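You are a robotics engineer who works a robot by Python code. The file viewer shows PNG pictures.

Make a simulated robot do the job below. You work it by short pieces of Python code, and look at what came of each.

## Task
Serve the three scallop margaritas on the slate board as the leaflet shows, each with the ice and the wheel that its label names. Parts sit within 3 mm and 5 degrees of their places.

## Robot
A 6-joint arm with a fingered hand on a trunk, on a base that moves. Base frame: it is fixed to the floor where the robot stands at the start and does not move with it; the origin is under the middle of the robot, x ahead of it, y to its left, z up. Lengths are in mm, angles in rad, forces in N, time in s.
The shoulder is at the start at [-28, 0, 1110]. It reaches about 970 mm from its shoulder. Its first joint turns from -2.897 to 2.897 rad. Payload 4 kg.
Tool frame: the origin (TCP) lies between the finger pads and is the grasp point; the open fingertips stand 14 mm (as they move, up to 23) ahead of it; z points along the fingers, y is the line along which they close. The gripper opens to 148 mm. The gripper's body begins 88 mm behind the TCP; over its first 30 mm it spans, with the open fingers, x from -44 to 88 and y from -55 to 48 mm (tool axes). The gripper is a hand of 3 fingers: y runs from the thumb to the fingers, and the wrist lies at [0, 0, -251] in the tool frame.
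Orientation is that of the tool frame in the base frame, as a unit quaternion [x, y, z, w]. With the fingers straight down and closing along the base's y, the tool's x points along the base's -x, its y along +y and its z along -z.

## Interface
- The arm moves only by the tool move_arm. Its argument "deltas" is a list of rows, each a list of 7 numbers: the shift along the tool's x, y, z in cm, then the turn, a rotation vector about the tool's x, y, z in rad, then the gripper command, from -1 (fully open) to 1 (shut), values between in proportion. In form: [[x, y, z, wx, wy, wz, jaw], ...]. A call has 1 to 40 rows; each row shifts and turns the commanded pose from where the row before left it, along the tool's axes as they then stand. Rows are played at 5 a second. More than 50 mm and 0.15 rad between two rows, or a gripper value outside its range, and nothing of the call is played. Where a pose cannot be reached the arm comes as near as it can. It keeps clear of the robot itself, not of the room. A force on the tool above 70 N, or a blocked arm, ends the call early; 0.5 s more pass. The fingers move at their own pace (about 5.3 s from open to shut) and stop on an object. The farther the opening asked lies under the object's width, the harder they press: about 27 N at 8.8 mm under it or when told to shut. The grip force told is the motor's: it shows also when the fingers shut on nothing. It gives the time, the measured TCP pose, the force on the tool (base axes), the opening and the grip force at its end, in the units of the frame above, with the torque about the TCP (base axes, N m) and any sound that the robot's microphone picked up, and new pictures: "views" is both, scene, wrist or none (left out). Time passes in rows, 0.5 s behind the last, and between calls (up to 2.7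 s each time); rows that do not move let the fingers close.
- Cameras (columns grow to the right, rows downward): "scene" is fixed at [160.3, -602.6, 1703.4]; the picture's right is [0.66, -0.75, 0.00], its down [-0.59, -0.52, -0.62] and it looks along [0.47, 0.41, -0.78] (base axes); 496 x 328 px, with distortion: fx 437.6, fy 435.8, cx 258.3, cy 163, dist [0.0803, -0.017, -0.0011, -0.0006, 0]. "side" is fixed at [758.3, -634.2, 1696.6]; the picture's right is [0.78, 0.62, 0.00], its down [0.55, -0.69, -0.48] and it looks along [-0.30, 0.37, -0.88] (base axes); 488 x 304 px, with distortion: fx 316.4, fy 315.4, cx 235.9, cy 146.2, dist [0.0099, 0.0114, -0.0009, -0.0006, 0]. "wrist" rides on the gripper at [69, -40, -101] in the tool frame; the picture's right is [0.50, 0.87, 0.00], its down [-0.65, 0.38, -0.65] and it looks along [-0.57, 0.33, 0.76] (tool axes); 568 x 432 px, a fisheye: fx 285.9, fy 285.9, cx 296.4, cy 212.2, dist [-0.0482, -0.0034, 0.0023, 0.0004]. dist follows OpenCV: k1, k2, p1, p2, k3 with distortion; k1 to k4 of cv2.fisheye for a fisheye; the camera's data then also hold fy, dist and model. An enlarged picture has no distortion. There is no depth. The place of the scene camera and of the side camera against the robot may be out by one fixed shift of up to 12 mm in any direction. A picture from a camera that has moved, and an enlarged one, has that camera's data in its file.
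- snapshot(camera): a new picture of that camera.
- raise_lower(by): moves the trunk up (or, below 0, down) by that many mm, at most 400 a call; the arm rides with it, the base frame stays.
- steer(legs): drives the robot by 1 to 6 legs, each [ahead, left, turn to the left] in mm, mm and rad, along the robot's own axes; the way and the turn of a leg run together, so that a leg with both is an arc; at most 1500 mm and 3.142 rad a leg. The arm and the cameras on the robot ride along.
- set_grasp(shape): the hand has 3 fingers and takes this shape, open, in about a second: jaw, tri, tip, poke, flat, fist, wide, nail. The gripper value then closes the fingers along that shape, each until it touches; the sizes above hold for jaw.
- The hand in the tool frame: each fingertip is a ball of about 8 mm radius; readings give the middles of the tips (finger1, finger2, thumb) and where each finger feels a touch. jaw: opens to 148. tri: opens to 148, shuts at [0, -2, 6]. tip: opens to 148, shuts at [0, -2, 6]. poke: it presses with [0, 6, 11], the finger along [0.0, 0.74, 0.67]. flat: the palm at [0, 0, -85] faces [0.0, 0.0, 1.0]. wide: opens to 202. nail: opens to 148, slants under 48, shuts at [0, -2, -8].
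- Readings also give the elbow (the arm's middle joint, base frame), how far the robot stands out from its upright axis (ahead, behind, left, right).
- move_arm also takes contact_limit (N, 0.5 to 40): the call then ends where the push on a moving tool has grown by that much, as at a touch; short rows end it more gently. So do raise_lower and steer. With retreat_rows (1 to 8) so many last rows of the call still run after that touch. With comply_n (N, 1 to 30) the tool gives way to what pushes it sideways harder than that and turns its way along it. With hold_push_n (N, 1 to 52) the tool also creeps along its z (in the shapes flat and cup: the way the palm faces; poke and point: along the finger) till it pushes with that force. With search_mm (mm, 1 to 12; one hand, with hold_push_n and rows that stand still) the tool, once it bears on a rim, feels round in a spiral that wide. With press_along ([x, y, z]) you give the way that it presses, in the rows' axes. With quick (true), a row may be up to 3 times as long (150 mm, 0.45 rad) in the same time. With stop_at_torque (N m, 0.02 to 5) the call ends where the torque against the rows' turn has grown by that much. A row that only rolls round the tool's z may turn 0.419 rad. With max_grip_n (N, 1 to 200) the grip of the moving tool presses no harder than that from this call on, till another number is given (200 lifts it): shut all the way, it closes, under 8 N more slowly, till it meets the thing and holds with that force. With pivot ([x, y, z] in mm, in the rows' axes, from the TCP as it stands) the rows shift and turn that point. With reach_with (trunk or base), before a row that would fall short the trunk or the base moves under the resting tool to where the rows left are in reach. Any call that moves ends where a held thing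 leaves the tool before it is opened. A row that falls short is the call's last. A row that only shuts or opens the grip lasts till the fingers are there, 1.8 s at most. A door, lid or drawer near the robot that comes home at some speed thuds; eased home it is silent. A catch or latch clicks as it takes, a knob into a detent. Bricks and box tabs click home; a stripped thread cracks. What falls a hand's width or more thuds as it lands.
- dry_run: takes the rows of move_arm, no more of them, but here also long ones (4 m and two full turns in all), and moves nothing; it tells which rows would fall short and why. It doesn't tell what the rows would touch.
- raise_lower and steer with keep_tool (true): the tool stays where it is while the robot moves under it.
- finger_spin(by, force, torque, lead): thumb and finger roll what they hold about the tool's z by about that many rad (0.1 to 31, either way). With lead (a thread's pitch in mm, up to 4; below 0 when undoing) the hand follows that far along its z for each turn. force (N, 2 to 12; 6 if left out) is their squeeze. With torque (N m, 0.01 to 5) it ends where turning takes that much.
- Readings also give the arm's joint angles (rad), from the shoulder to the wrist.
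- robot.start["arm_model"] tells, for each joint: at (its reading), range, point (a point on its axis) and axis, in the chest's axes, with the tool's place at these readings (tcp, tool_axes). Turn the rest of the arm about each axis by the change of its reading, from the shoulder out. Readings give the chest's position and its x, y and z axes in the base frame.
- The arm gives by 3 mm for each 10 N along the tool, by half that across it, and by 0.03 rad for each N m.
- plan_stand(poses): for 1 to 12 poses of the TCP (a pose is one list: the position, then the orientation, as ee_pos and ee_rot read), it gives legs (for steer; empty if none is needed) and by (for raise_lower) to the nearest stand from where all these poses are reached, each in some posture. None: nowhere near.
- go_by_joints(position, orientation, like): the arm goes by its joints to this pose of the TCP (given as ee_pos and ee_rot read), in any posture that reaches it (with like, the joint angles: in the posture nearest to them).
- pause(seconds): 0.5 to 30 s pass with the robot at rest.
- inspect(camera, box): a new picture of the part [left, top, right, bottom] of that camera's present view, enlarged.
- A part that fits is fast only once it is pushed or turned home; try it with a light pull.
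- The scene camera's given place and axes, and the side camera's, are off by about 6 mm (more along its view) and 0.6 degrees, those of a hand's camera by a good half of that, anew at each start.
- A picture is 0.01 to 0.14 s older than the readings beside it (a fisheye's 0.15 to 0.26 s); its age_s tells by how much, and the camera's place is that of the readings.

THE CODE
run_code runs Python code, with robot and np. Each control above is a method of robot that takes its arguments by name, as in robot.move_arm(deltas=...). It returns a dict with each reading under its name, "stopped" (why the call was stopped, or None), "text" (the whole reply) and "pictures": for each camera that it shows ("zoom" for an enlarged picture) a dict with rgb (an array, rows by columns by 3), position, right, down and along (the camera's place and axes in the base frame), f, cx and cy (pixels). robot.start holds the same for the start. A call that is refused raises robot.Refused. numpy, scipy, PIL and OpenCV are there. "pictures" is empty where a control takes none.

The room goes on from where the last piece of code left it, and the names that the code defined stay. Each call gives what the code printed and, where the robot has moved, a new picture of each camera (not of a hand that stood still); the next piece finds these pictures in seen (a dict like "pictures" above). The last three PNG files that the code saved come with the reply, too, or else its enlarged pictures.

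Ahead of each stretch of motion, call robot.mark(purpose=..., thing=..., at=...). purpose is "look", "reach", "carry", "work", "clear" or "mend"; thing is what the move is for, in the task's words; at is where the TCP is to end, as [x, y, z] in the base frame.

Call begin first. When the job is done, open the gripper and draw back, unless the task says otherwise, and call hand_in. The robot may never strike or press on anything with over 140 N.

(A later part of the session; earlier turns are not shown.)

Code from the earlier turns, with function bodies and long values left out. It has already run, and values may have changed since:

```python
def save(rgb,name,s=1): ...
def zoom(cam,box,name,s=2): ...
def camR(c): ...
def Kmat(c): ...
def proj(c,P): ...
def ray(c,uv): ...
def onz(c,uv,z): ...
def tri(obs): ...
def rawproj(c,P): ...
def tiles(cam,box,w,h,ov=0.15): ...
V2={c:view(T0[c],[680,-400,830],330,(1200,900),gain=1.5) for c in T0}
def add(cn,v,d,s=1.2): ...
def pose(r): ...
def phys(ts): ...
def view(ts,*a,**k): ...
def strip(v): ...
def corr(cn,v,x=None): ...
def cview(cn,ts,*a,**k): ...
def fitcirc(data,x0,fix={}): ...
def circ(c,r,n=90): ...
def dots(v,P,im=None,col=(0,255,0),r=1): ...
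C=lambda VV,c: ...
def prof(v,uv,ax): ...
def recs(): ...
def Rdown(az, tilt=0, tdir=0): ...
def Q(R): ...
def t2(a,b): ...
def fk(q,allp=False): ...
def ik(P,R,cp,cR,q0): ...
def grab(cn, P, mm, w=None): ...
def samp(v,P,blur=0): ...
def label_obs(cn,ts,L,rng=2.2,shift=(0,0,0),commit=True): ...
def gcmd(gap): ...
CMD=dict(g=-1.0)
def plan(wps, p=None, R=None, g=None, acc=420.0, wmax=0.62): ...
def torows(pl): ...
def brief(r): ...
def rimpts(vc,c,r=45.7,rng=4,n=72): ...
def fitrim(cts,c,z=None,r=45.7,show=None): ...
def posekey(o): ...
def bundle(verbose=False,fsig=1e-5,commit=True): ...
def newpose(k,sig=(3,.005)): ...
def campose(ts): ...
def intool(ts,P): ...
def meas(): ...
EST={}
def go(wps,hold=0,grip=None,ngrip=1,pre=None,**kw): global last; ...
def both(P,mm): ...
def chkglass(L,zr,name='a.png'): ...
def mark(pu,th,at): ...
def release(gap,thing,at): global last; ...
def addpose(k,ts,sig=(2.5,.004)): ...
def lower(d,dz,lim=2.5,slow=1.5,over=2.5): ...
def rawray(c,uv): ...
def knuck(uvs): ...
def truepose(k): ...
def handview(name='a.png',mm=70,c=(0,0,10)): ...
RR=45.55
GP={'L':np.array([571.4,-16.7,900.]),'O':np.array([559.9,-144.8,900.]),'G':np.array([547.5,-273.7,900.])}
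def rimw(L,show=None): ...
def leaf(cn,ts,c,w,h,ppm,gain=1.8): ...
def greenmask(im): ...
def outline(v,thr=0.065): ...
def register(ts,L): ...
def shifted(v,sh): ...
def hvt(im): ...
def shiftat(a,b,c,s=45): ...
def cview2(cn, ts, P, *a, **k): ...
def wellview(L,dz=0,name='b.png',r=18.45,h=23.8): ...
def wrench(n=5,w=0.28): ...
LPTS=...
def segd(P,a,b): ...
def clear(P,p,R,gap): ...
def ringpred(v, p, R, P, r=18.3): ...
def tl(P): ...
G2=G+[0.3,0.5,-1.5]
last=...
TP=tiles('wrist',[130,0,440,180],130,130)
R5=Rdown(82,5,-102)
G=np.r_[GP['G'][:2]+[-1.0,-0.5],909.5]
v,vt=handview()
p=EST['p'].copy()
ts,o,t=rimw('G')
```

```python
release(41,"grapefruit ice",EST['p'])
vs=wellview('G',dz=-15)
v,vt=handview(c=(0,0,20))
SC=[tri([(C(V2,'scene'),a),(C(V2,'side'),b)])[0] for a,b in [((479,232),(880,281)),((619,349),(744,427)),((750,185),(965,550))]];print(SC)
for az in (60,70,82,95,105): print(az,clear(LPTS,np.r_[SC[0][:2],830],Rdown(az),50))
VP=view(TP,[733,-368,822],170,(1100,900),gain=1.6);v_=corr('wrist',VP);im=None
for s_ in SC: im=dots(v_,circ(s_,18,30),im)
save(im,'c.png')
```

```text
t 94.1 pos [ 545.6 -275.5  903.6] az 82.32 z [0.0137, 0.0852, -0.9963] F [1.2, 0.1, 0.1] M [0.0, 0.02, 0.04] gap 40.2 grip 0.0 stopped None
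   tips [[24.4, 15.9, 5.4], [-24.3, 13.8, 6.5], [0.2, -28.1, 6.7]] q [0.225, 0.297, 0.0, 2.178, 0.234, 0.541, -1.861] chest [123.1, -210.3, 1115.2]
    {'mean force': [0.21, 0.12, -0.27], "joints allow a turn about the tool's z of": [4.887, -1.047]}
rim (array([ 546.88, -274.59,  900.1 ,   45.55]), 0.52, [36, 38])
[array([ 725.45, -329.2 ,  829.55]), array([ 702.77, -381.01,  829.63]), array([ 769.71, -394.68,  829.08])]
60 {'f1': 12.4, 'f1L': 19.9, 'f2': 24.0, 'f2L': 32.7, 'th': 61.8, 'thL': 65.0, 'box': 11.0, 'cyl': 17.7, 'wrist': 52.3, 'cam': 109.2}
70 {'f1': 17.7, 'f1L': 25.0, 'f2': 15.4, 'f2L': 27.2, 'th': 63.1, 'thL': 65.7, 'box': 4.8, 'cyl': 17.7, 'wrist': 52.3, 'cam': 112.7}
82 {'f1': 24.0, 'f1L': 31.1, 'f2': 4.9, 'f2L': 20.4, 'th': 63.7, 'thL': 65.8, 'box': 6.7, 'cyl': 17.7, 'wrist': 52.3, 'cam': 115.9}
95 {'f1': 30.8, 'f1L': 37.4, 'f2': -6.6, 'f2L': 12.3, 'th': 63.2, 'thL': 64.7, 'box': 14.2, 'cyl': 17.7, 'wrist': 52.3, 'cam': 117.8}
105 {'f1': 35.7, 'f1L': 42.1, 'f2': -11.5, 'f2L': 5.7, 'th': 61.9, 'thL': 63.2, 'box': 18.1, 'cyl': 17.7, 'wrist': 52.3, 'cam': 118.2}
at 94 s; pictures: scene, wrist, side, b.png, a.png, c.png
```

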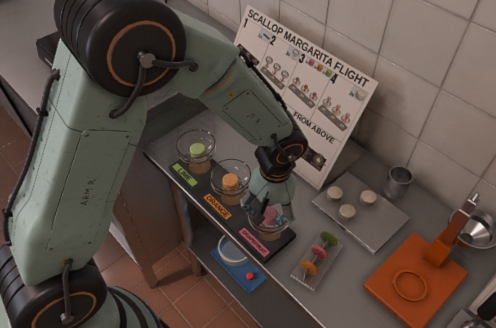

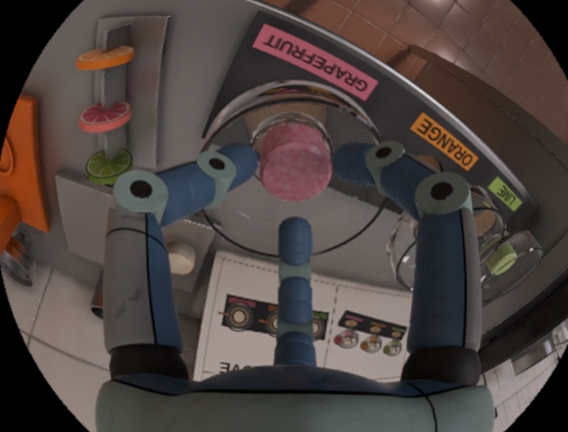

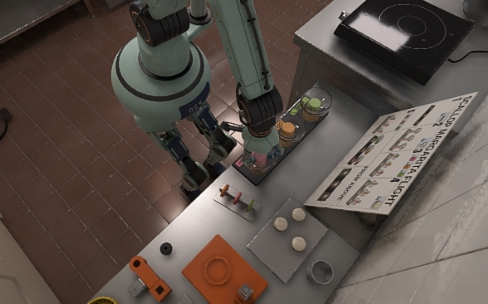

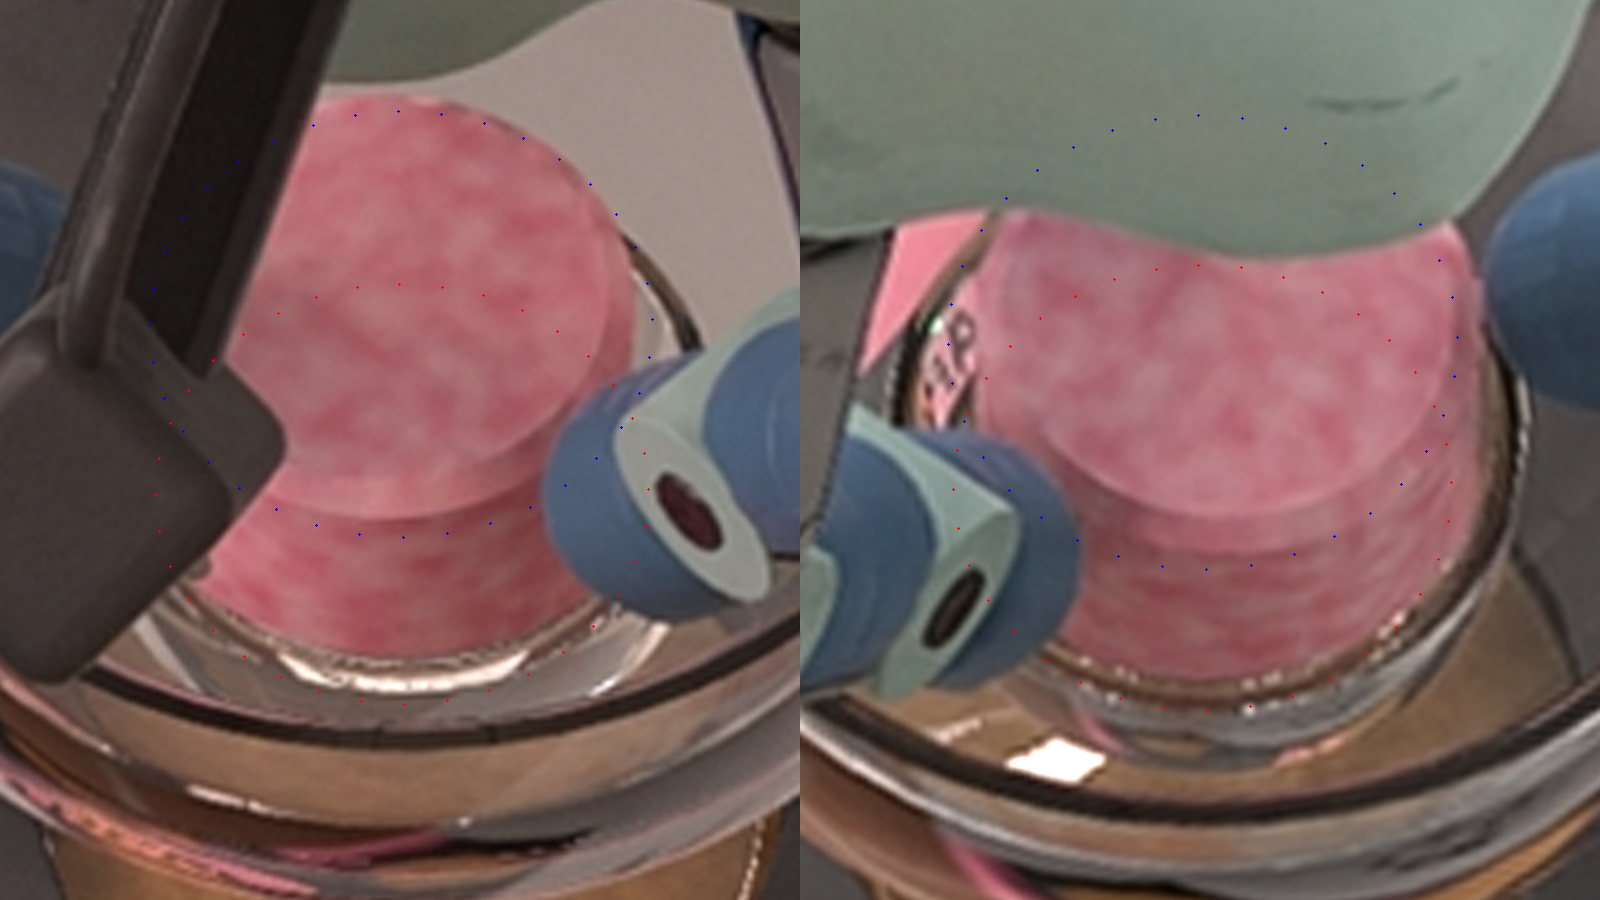

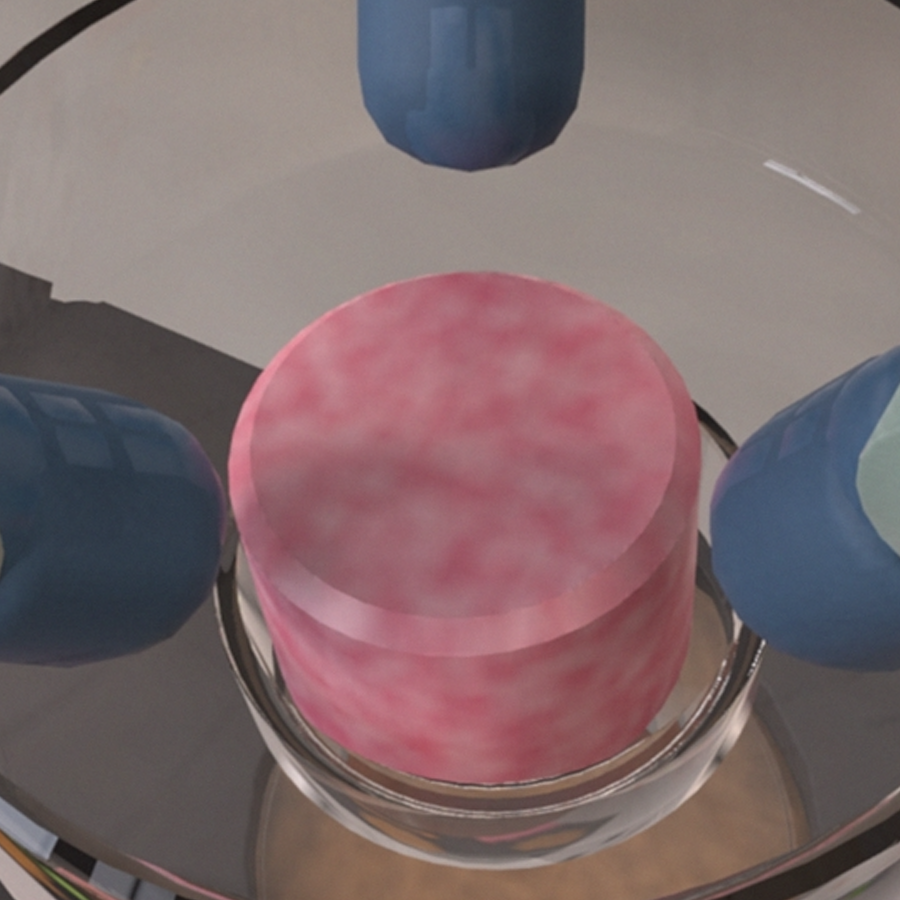

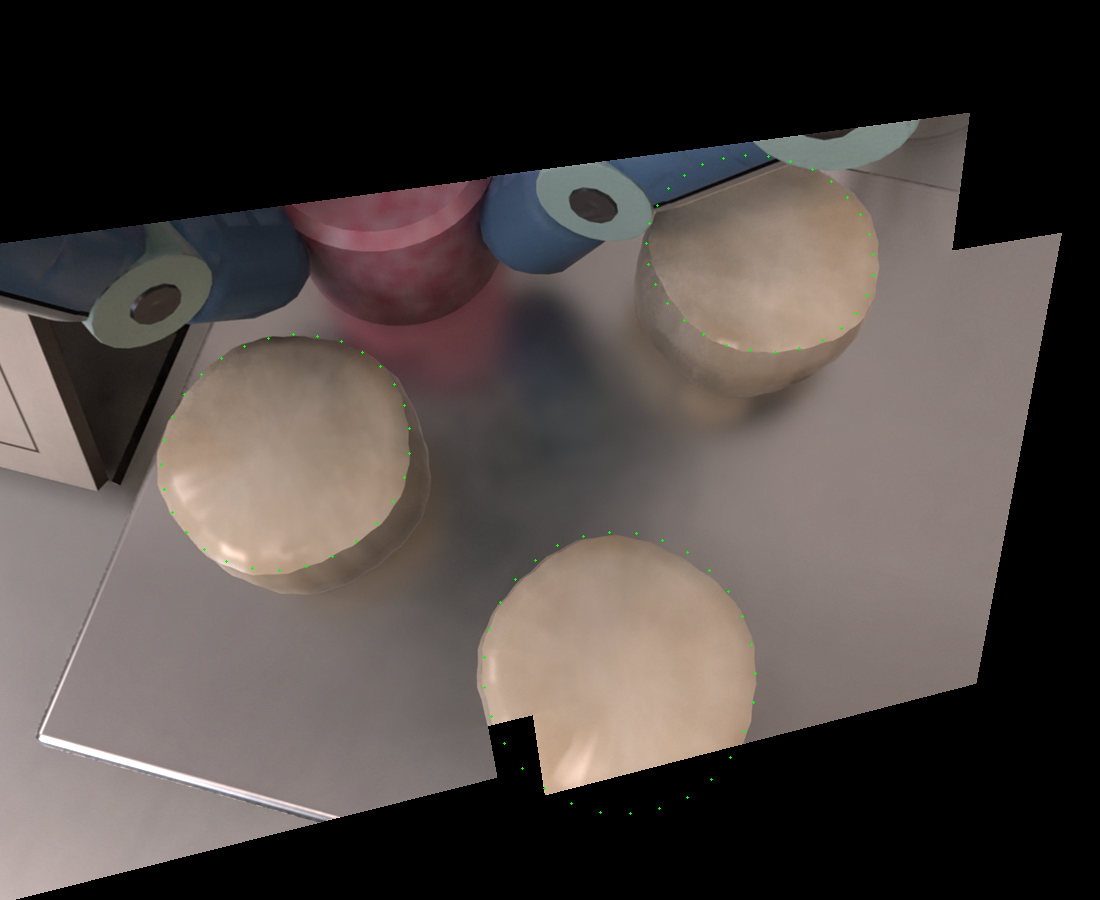

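```python
p=EST['p'].copy();R85=Rdown(84)
G=np.r_[SC[1][:2]+[0,-0.8],829.3]
mark("reach","scallop",G)
go([dict(p=[p[0],p[1],942],v=140,b=22),dict(p=[G[0]-15,G[1]+10,935],R=R85,g=gcmd(50),v=200,b=50),dict(p=G+[0,0,30],v=150,b=15),dict(p=G,v=70)],hold=1,grip=1,ngrip=2,max_grip_n=4)
v,vt=handview();save(dots(vt,circ([0,0,0],18,36)),'a.png')
tsS=grab('scene',GP['G']-[0,0,20],150);o=fitrim([('scene',tsS)],GP['G'],r=RR,z=900.0);print(o)
x=cview2('scene',tsS,o[0][:3]-[0,0,17],70,(900,900),gain=1.8);save(dots(x,circ(o[0][:3]-[0,0,17],18.45,36),col=(0,0,255)),'b.png');xG=x;oG=o[0][:3]
```

```text
t 98.4 pos [ 704.  -382.7  829. ] az 83.81 z [-0.002, 0.0001, -1.0] F [0.3, 0.0, -0.8] M [-0.01, 0.0, -0.01] gap 33.3 grip 4.2 stopped None
   tips [[20.7, 12.4, 6.2], [-21.5, 11.9, 6.6], [0.6, -25.5, 6.2]] q [0.304, 0.766, 0.0, 1.504, 0.065, 0.735, -1.812] chest [123.1, -210.3, 1115.2]
    {'mean force': [0.13, -0.06, 0.4], 'touch': [[16.6, 10.2, 5.4], [-16.2, 9.6, 6.0], [-0.2, -19.4, 5.7]], "joints allow a turn about the tool's z of": [4.712, -1.047]}
   rows 16 err [ 0.31 -0.09 -0.03] [ 0.01  0.04 -0.16]
(array([ 546.99, -274.4 ,  900.  ,   45.55]), 0.22, [72])
at 98 s; pictures: scene, wrist, side, a.png, b.png
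```

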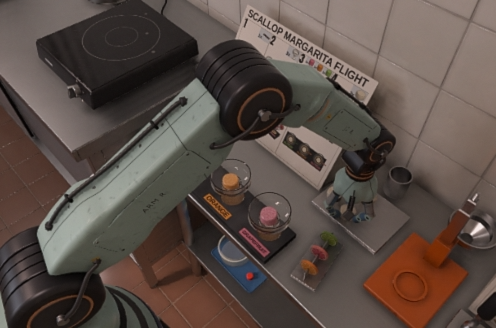

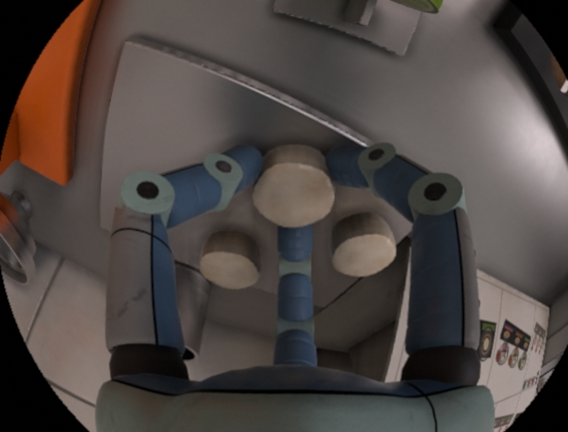

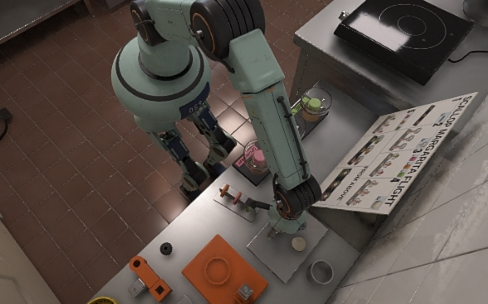

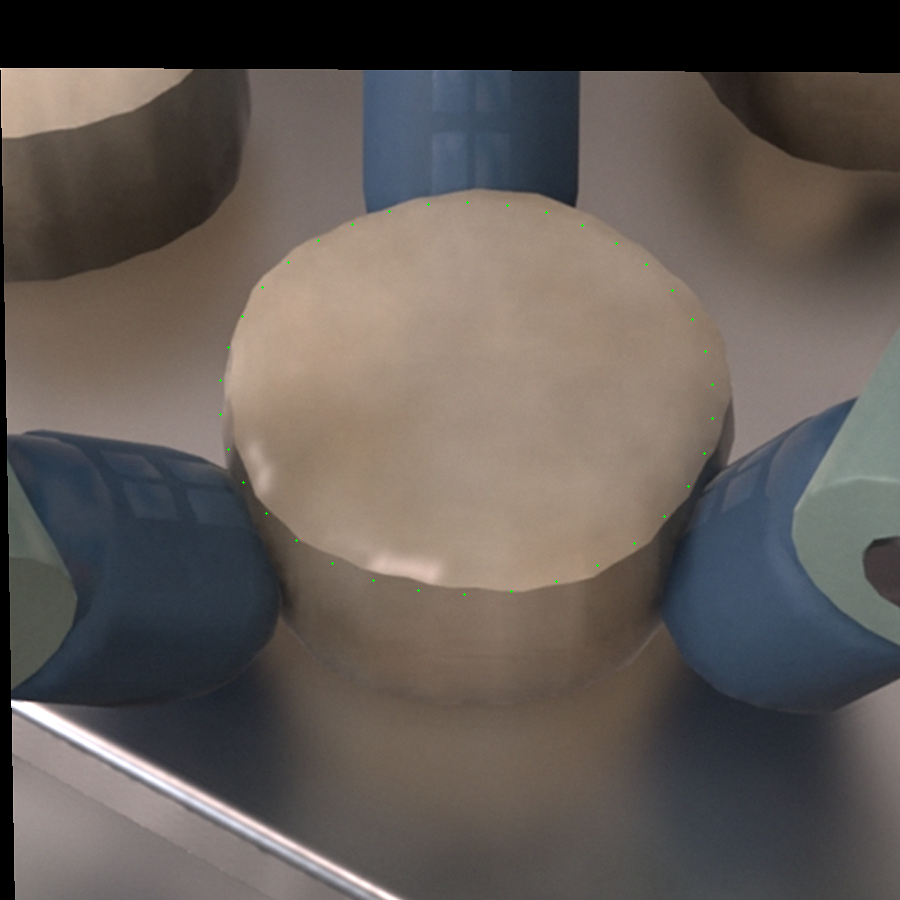

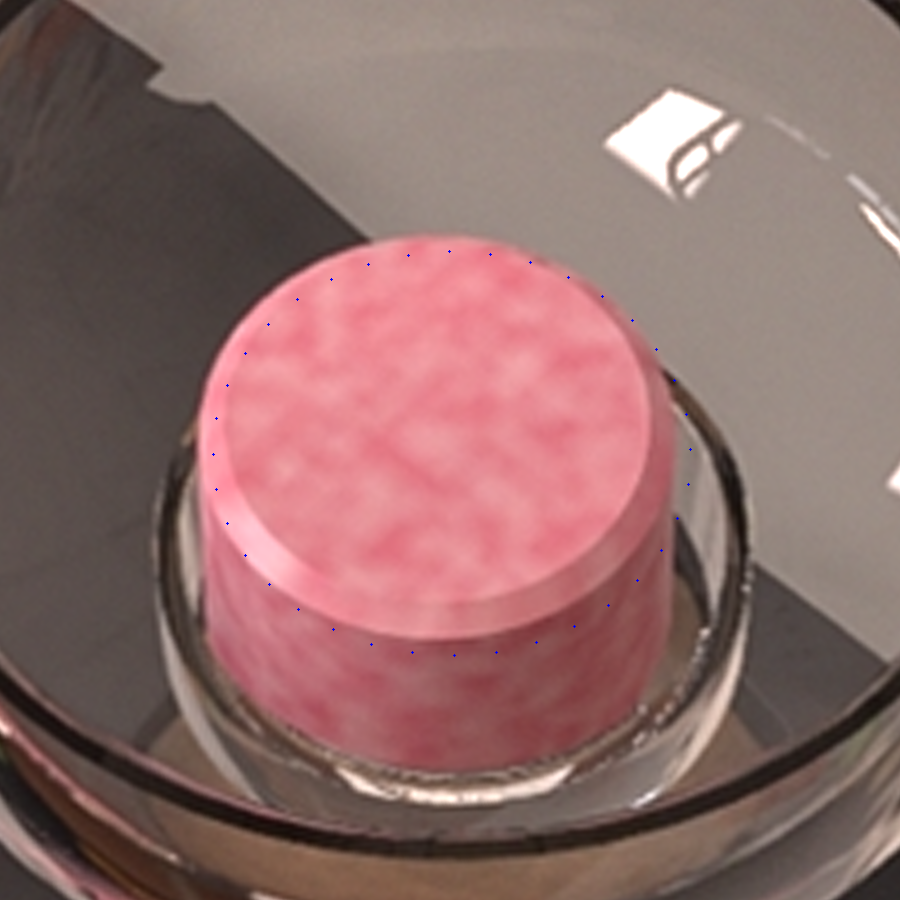

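```python
GP['G']=oG.copy()
p=EST['p'].copy();G=np.array([571,-16.8,911.5])
mark("carry","scallop",G-[0,0,6.5])
go([dict(p=p+[0,0,10],v=60,b=0),dict(p=[p[0]-8,p[1],945],v=180,b=60),dict(p=[G[0],G[1],950],v=220,b=22),dict(p=G,v=80)],hold=1)
def scview(L,top,name='b.png'):
    cts=both(GP[L]-[0,0,10],150);o=fitrim(cts,GP[L],r=RR,z=899.9);print('rim',o)
    if o[1]<0.45: GP[L]=o[0][:3]
    vs=[cview2(cn,t_,GP[L]+[0,0,top-14],60,(800,900),gain=1.6) for cn,t_ in cts]
    save(np.hstack([dots(v_,circ(GP[L]+[0,0,top],18,36),dots(v_,circ(GP[L]+[0,0,top-9.5],19.2,36),dots(v_,circ(GP[L]-[0,0,17],18.45,36),col=(0,255,255)),col=(255,0,0)),col=(0,0,255)) for v_ in vs]),name)
    return vs
ts,o,t=rimw('L');vs=scview('L',t[2]+0.7)
v,vt=handview(c=(0,0,16));save(dots(vt,circ((t+[0,0,17])*[1,-1,-1],18.4,36),dots(vt,circ([t[0],-t[1],0.7],18,36)),col=(0,255,255)),'a.png')
```

```text
t 102.2 pos [571.7 -17.  910.3] az 83.81 z [-0.0021, -0.0019, -1.0] F [0.8, -0.4, 0.7] M [-0.02, -0.02, -0.02] gap 33.3 grip 4.0 stopped None
   tips [[20.7, 12.4, 6.2], [-21.5, 11.9, 6.6], [0.6, -25.5, 6.2]] q [-0.442, 0.398, 0.0, 1.963, -0.103, 0.651, -0.942] chest [123.2, -210.2, 1115.2]
    {'touch': [[16.0, 10.8, 5.8], [-16.0, 9.1, 5.9], [-0.4, -18.5, 5.6]], "joints allow a turn about the tool's z of": [3.84, -2.094]}
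   rows 18 err [ 0.27 -0.24 -1.53] [-0.06  0.02 -0.16]
rim (array([570.69, -16.69, 899.2 ,  45.55]), 0.31, [50]) in tool [ 0.21  0.38 10.45]
rim (array([571.41, -16.64, 899.9 ,  45.55]), 0.32, [57, 66])
at 102 s; pictures: scene, wrist, side, b.png, a.png
```

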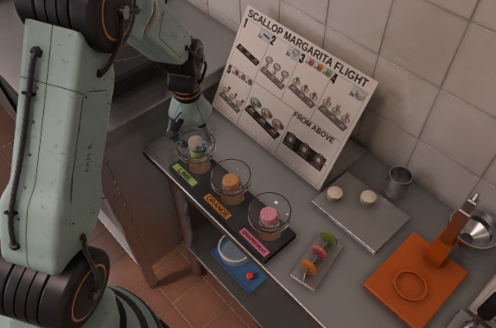

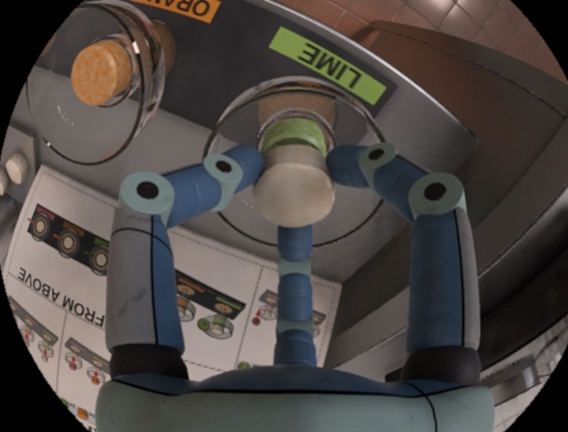

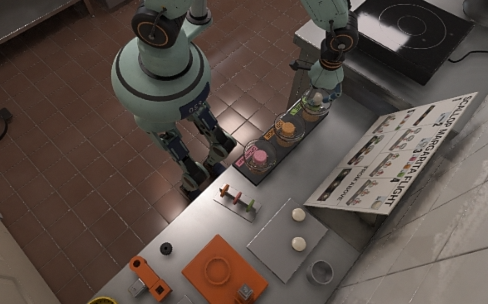

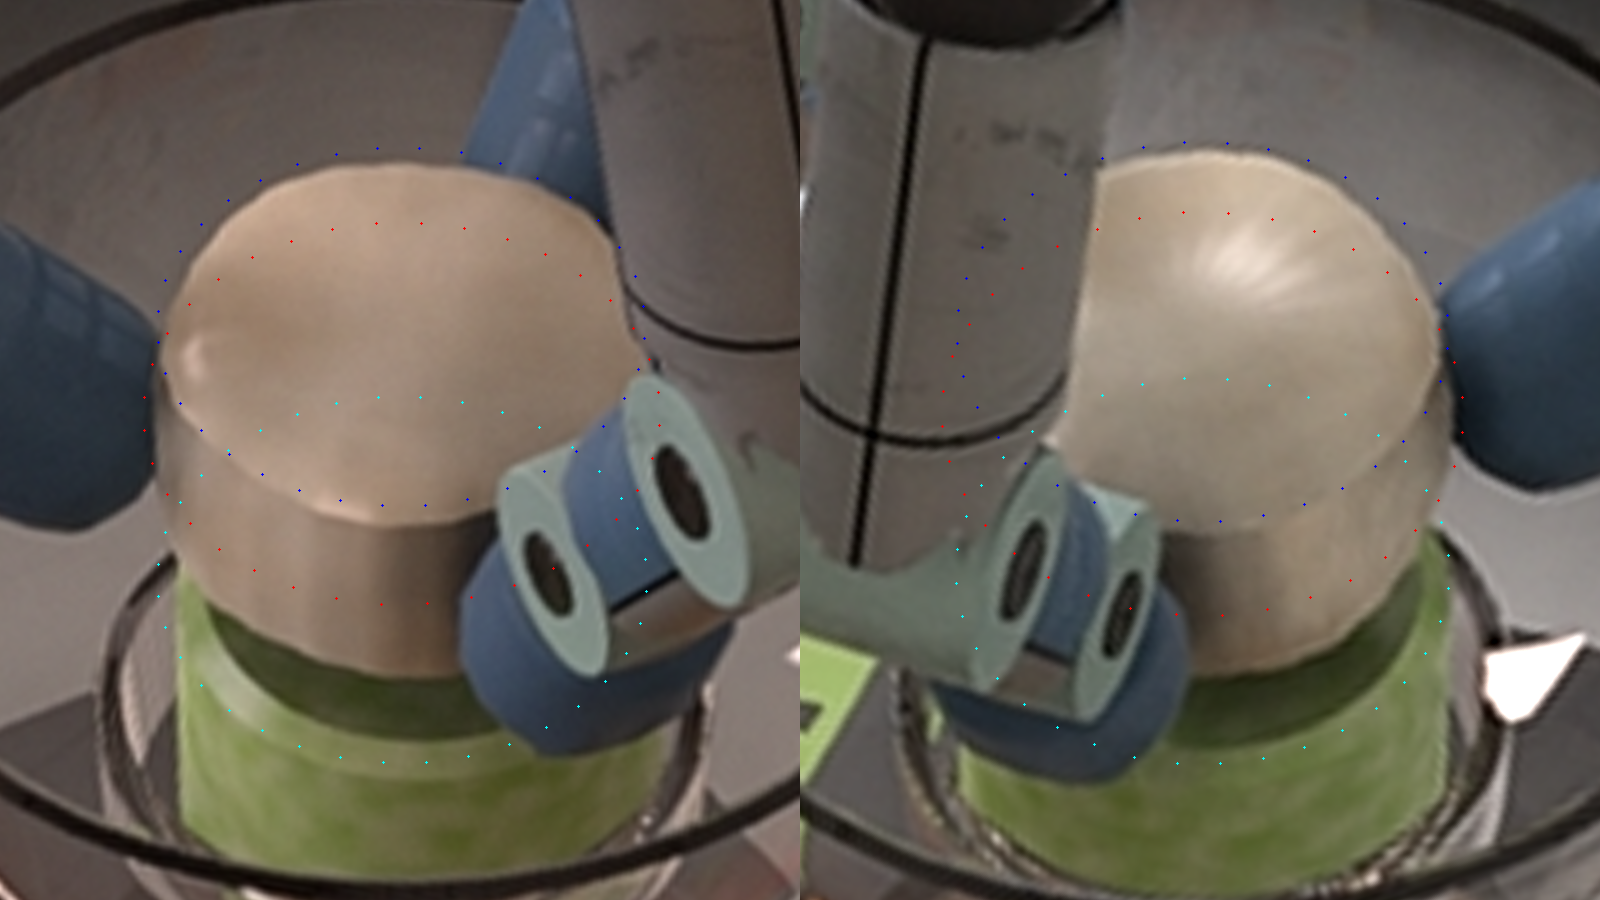

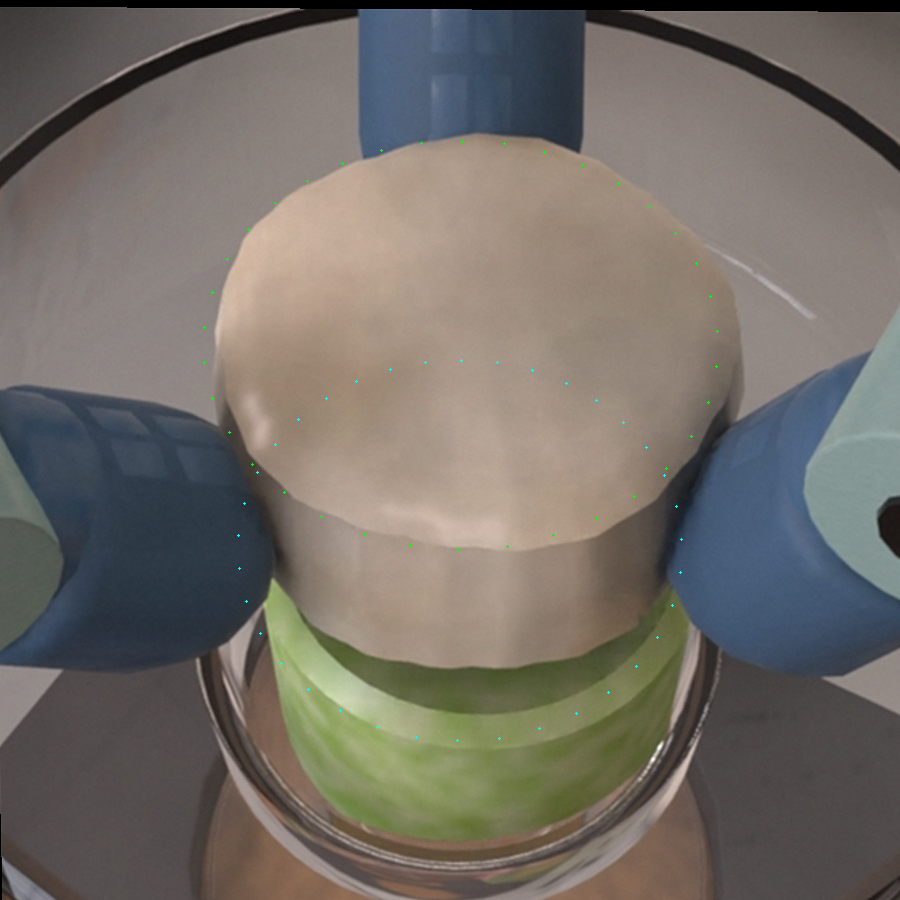

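```python
lower([0,0.4],5.8,lim=2.2,slow=1.5,over=1.8)
ts,o,t=rimw('L');vs=scview('L',4.3)
```

```text
t 103.4 pos [571.5 -17.8 903.9] az 83.81 z [-0.002, 0.0001, -1.0] F [0.1, 0.2, -0.8] M [-0.03, -0.01, 0.0] gap 33.3 grip 4.6 stopped None
   tips [[20.7, 12.4, 6.2], [-21.5, 11.9, 6.6], [0.6, -25.5, 6.2]] q [-0.442, 0.414, 0.0, 1.965, -0.105, 0.635, -0.941] chest [123.1, -210.3, 1115.2]
    {'touch': [[16.2, 10.2, 6.1], [-15.5, 9.5, 5.9], [-0.4, -18.4, 6.2]], "joints allow a turn about the tool's z of": [3.84, -2.094]}
   rows 4 err [ 0.73 -0.75 -0.64] [-0.01  0.03 -0.09]
rim (array([571.67, -16.57, 898.3 ,  45.55]), 0.34, [52]) in tool [0.49 0.04 3.26]
rim (array([571.41, -16.63, 899.9 ,  45.55]), 0.34, [58, 57])
at 103 s; pictures: scene, wrist, side, b.png
```

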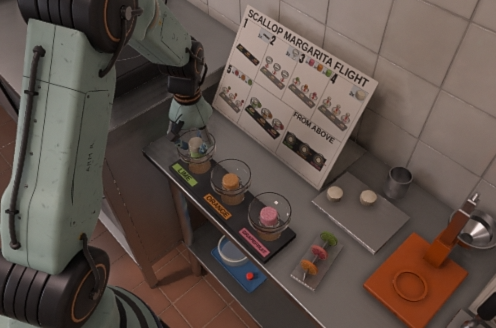

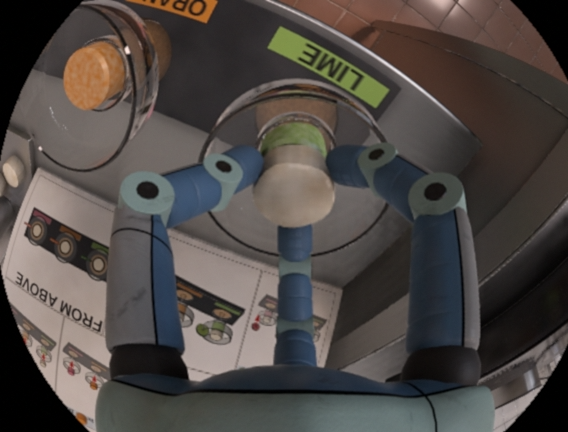

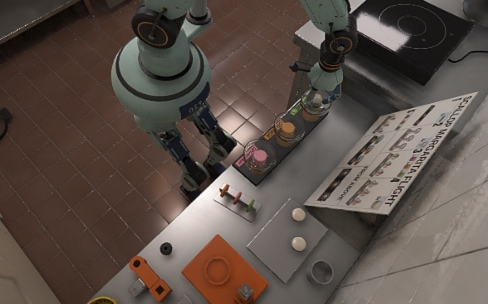

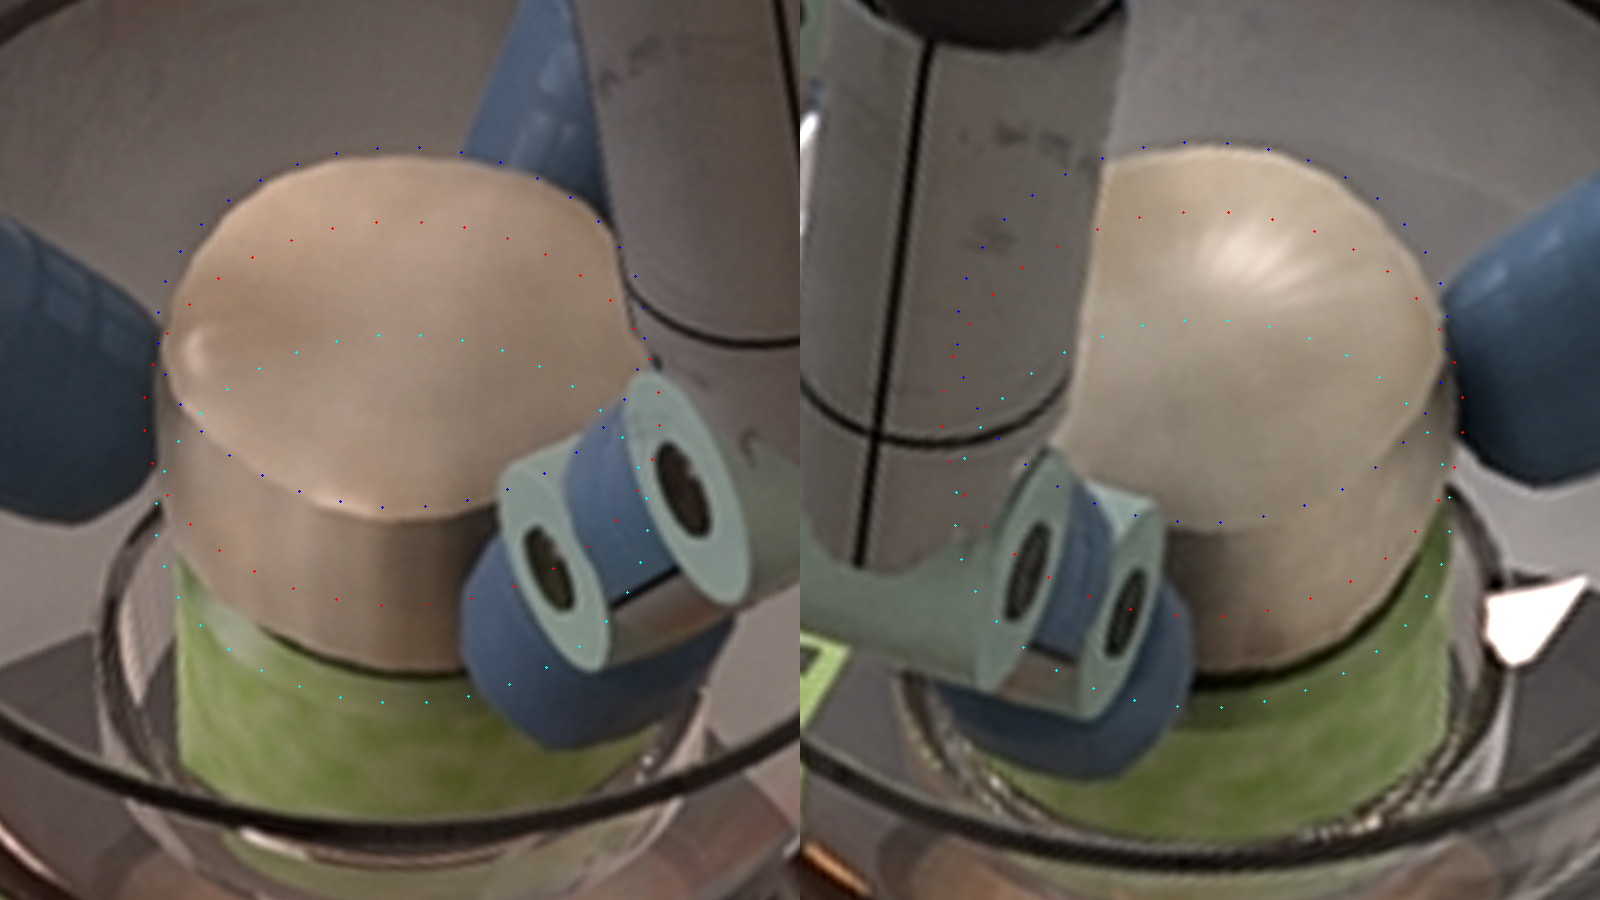

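```python
release(45,"scallop",EST['p'])
v,vt=handview(c=(0,0,16));save(dots(vt,circ((t+[0,0,17])*[1,-1,-1],18.4,36),dots(vt,circ([t[0],-t[1],0.7],18,36)),col=(0,255,255)),'b.png')
assert 'touch' not in last
p=EST['p'].copy();G=np.r_[SC[2][:2]+[-0.3,-1.0],829.3]
mark("reach","scallop",G)
go([dict(p=p+[0,0,14],v=70,b=0),dict(p=[p[0],p[1],945],v=140,b=20),dict(p=[G[0]-70,G[1]+55,940],g=gcmd(50),v=230,b=45),dict(p=G+[0,0,62],v=180,b=30),dict(p=G,v=80)],hold=1,grip=1,ngrip=2,max_grip_n=4) if min(min(clear(LPTS,x,R85,50).values()) for x in plan([dict(p=[p[0],p[1],945],v=140,b=20),dict(p=[G[0]-70,G[1]+55,940],v=60,b=45),dict(p=G+[0,0,62],v=60,b=30),dict(p=G,v=60)],EST['p'],EST['R'])[0])>15 else print('too near')
v,vt=handview();save(dots(vt,circ([0,0,0],18,36)),'a.png')
```

```text
t 104.7 pos [571.6 -17.8 904.3] az 83.81 z [-0.002, 0.0001, -1.0] F [0.8, -0.8, 1.3] M [0.03, 0.0, -0.03] gap 43.1 grip 0.1 stopped None
   tips [[26.1, 15.6, 5.7], [-25.0, 13.6, 5.8], [-0.2, -30.8, 5.7]] q [-0.442, 0.412, 0.0, 1.965, -0.105, 0.637, -0.942] chest [123.1, -210.3, 1115.2]
    {'mean force': [-0.03, 0.02, 0.33], 'touch': [[39.3, 21.6, 2.3], [-38.9, 22.3, 2.0], None], "joints allow a turn about the tool's z of": [3.84, -2.094]}
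Traceback (most recent call last):
  File "code78", line 4, in <module>
    assert 'touch' not in last
           ^^^^^^^^^^^^^^^^^^^
AssertionError
at 105 s; pictures: scene, wrist, side, a.png, b.png
```

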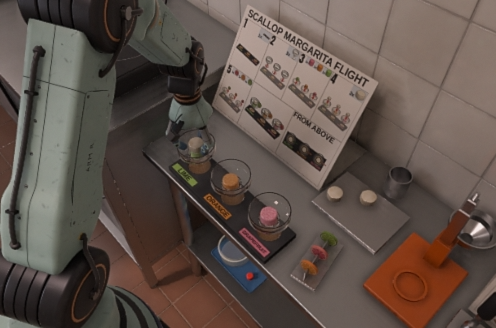

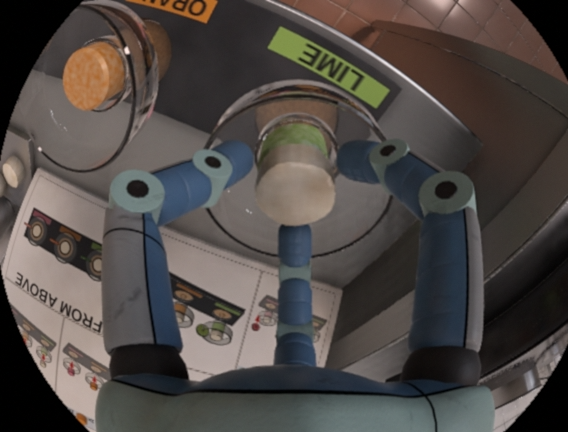

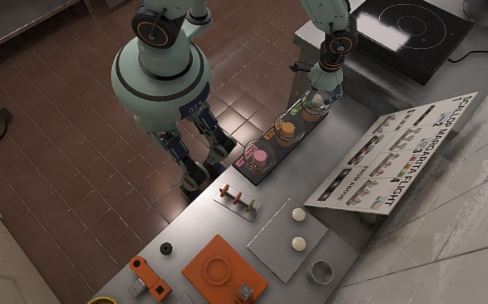

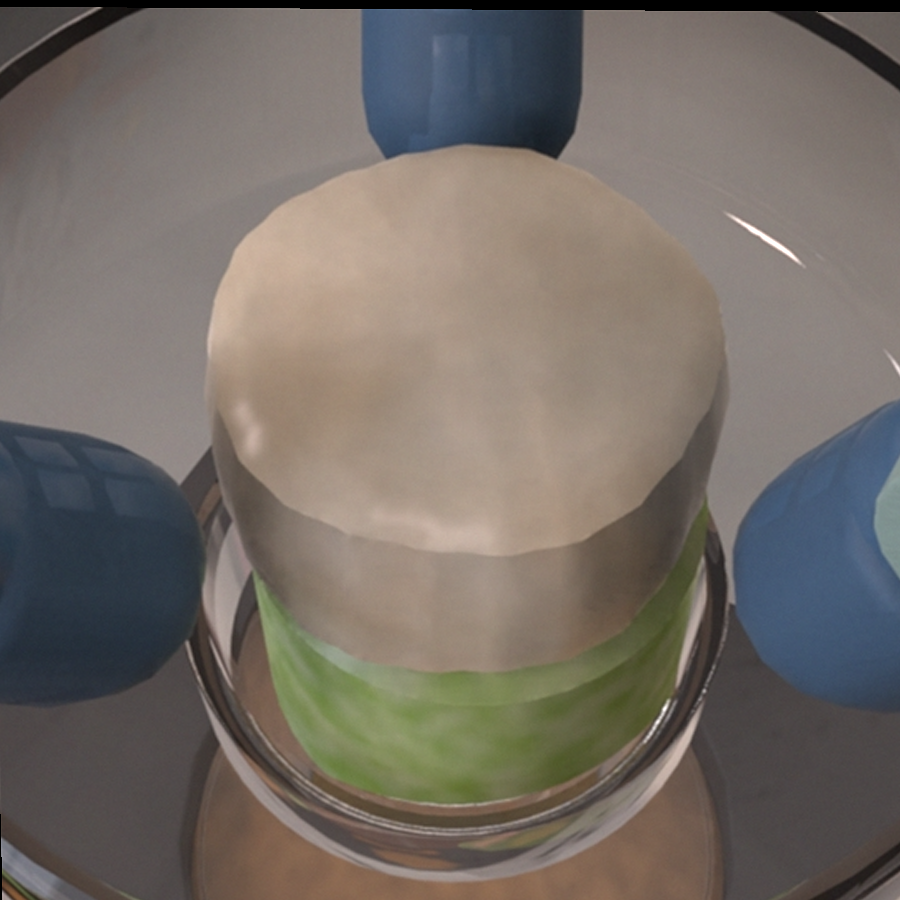

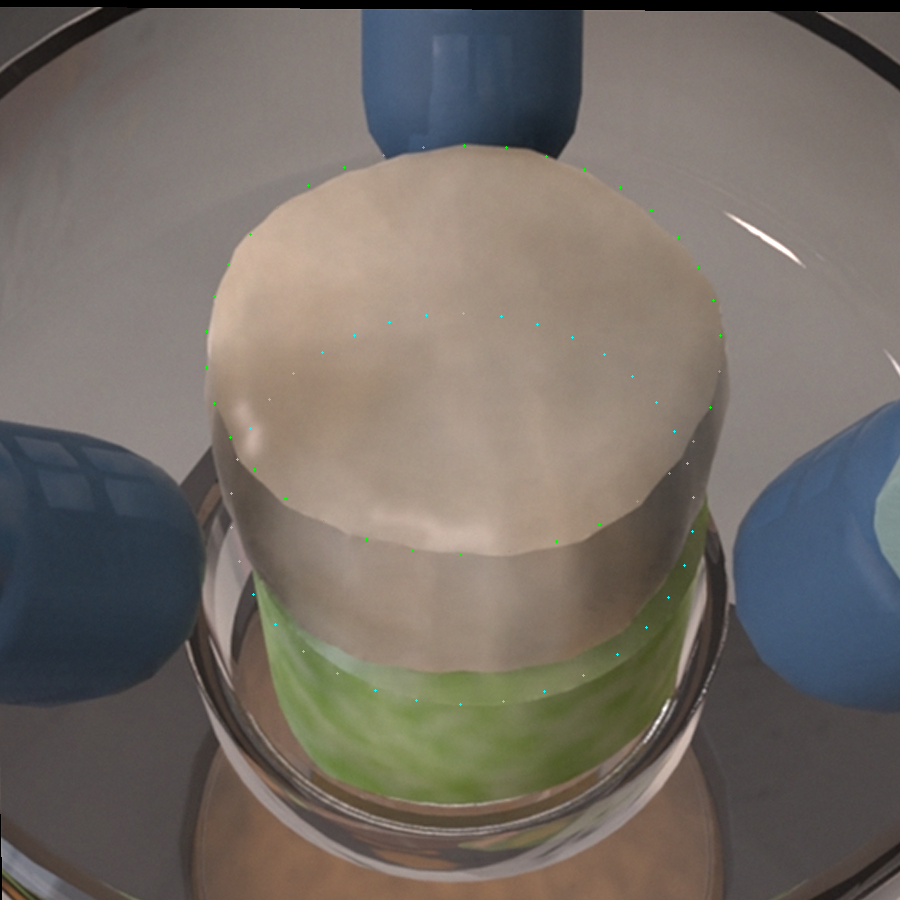

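```python
p=EST['p'].copy();G=np.r_[SC[2][:2]+[-0.3,-1.0],830.6]
wp=[dict(p=p+[0,0,14],v=60,b=0),dict(p=[p[0],p[1],945],v=140,b=20),dict(p=[G[0]-70,G[1]+55,940],R=R85,g=gcmd(50),v=230,b=45),dict(p=G+[0,0,62],v=180,b=30),dict(p=G,v=80)]
mc=min(min(clear(LPTS,x,R85,50).values()) for x in plan(wp,EST['p'],EST['R'])[0]);print(mc);assert mc>15
mark("reach","scallop",G)
go(wp,hold=1,grip=1,ngrip=2,max_grip_n=4)
v,vt=handview();save(dots(vt,circ([0,0,-0.6],18,36)),'a.png')
```

```text
36.6
t 110.0 pos [ 770.1 -396.7  832.1] az 83.93 z [0.002, -0.0001, -1.0] F [-0.1, -0.5, 0.7] M [-0.02, 0.01, 0.01] gap 33.1 grip 4.1 stopped None
   tips [[22.9, 13.2, 5.3], [-20.5, 12.5, 5.7], [0.1, -22.0, 5.9]] q [0.293, 0.92, 0.0, 1.157, 0.052, 0.925, -1.787] chest [123.2, -210.3, 1115.2]
    {'mean force': [0.09, -0.09, 0.06], 'touch': [[16.7, 11.8, 5.1], [-16.4, 10.8, 5.8], [-0.4, -15.8, 5.4]], "joints allow a turn about the tool's z of": [4.712, -1.222]}
   rows 22 err [ 0.34 -0.18  1.68] [ 0.02 -0.11 -0.1 ]
at 110 s; pictures: scene, wrist, side, a.png
```

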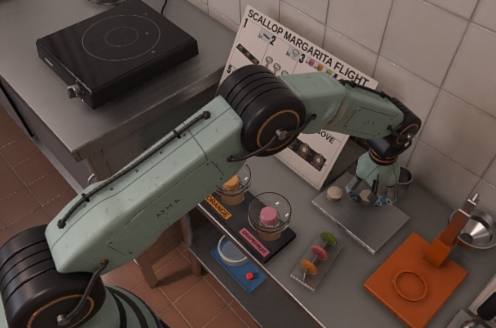

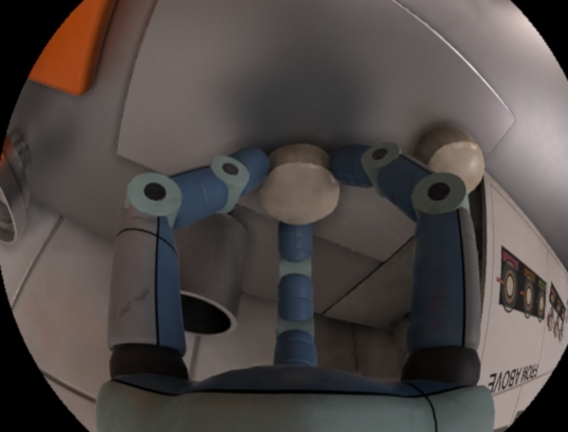

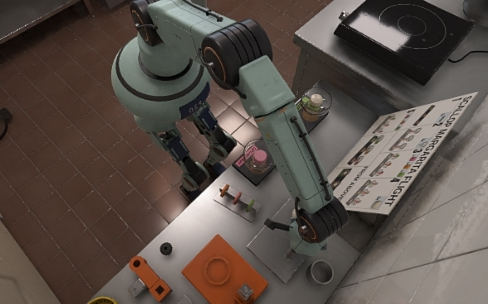

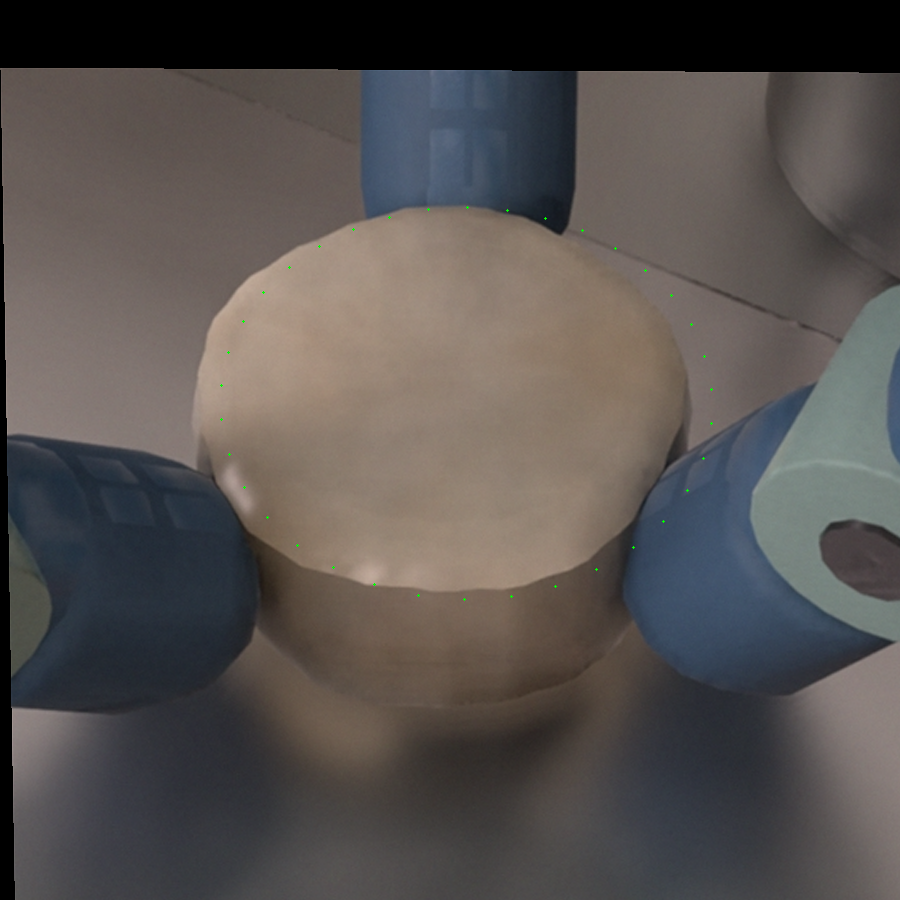

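```python
p=EST['p'].copy();G=np.array([558.6,-147.2,911.5])
mark("carry","scallop",G-[0,0,6.5])
go([dict(p=p+[0,0,10],v=60,b=0),dict(p=[p[0]-12,p[1],945],v=180,b=60),dict(p=[G[0],G[1],950],R=Rdown(62),v=220,b=22),dict(p=G,v=80)],hold=1)
ts,o,t=rimw('O');vs=scview('O',t[2]-0.9)
def schand(t,top,name='a.png'):
    v,vt=handview(c=(0,0,16),name=None);save(dots(vt,circ((t+[0,0,17])*[1,-1,-1],18.4,36),dots(vt,circ([t[0],-t[1],-top],18,36)),col=(0,255,255)),name)
schand(t,0.9)
```

```text
t 113.5 pos [ 558.9 -148.2  912.5] az 62.46 z [0.0019, -0.0005, -1.0] F [0.8, 0.4, 0.1] M [-0.01, -0.02, -0.01] gap 32.7 grip 4.2 stopped None
   tips [[22.9, 13.2, 5.3], [-20.5, 12.5, 5.7], [0.1, -22.0, 5.9]] q [-0.155, 0.29, 0.0, 2.14, -0.04, 0.567, -0.901] chest [123.2, -210.2, 1115.2]
    {'touch': [[17.1, 10.9, 6.0], [-15.1, 11.1, 6.4], [-0.2, -15.8, 6.2]], "joints allow a turn about the tool's z of": [3.84, -2.094]}
   rows 17 err [-0.63 -0.19  0.16] [ 0.04 -0.13  0.43]
rim (array([ 558.41, -144.11,  896.77,   45.55]), 0.26, [49]) in tool [-0.06  2.78 14.06]
rim (array([ 559.78, -145.13,  899.9 ,   45.55]), 0.33, [58, 40])
at 114 s; pictures: scene, wrist, side, b.png, a.png
```

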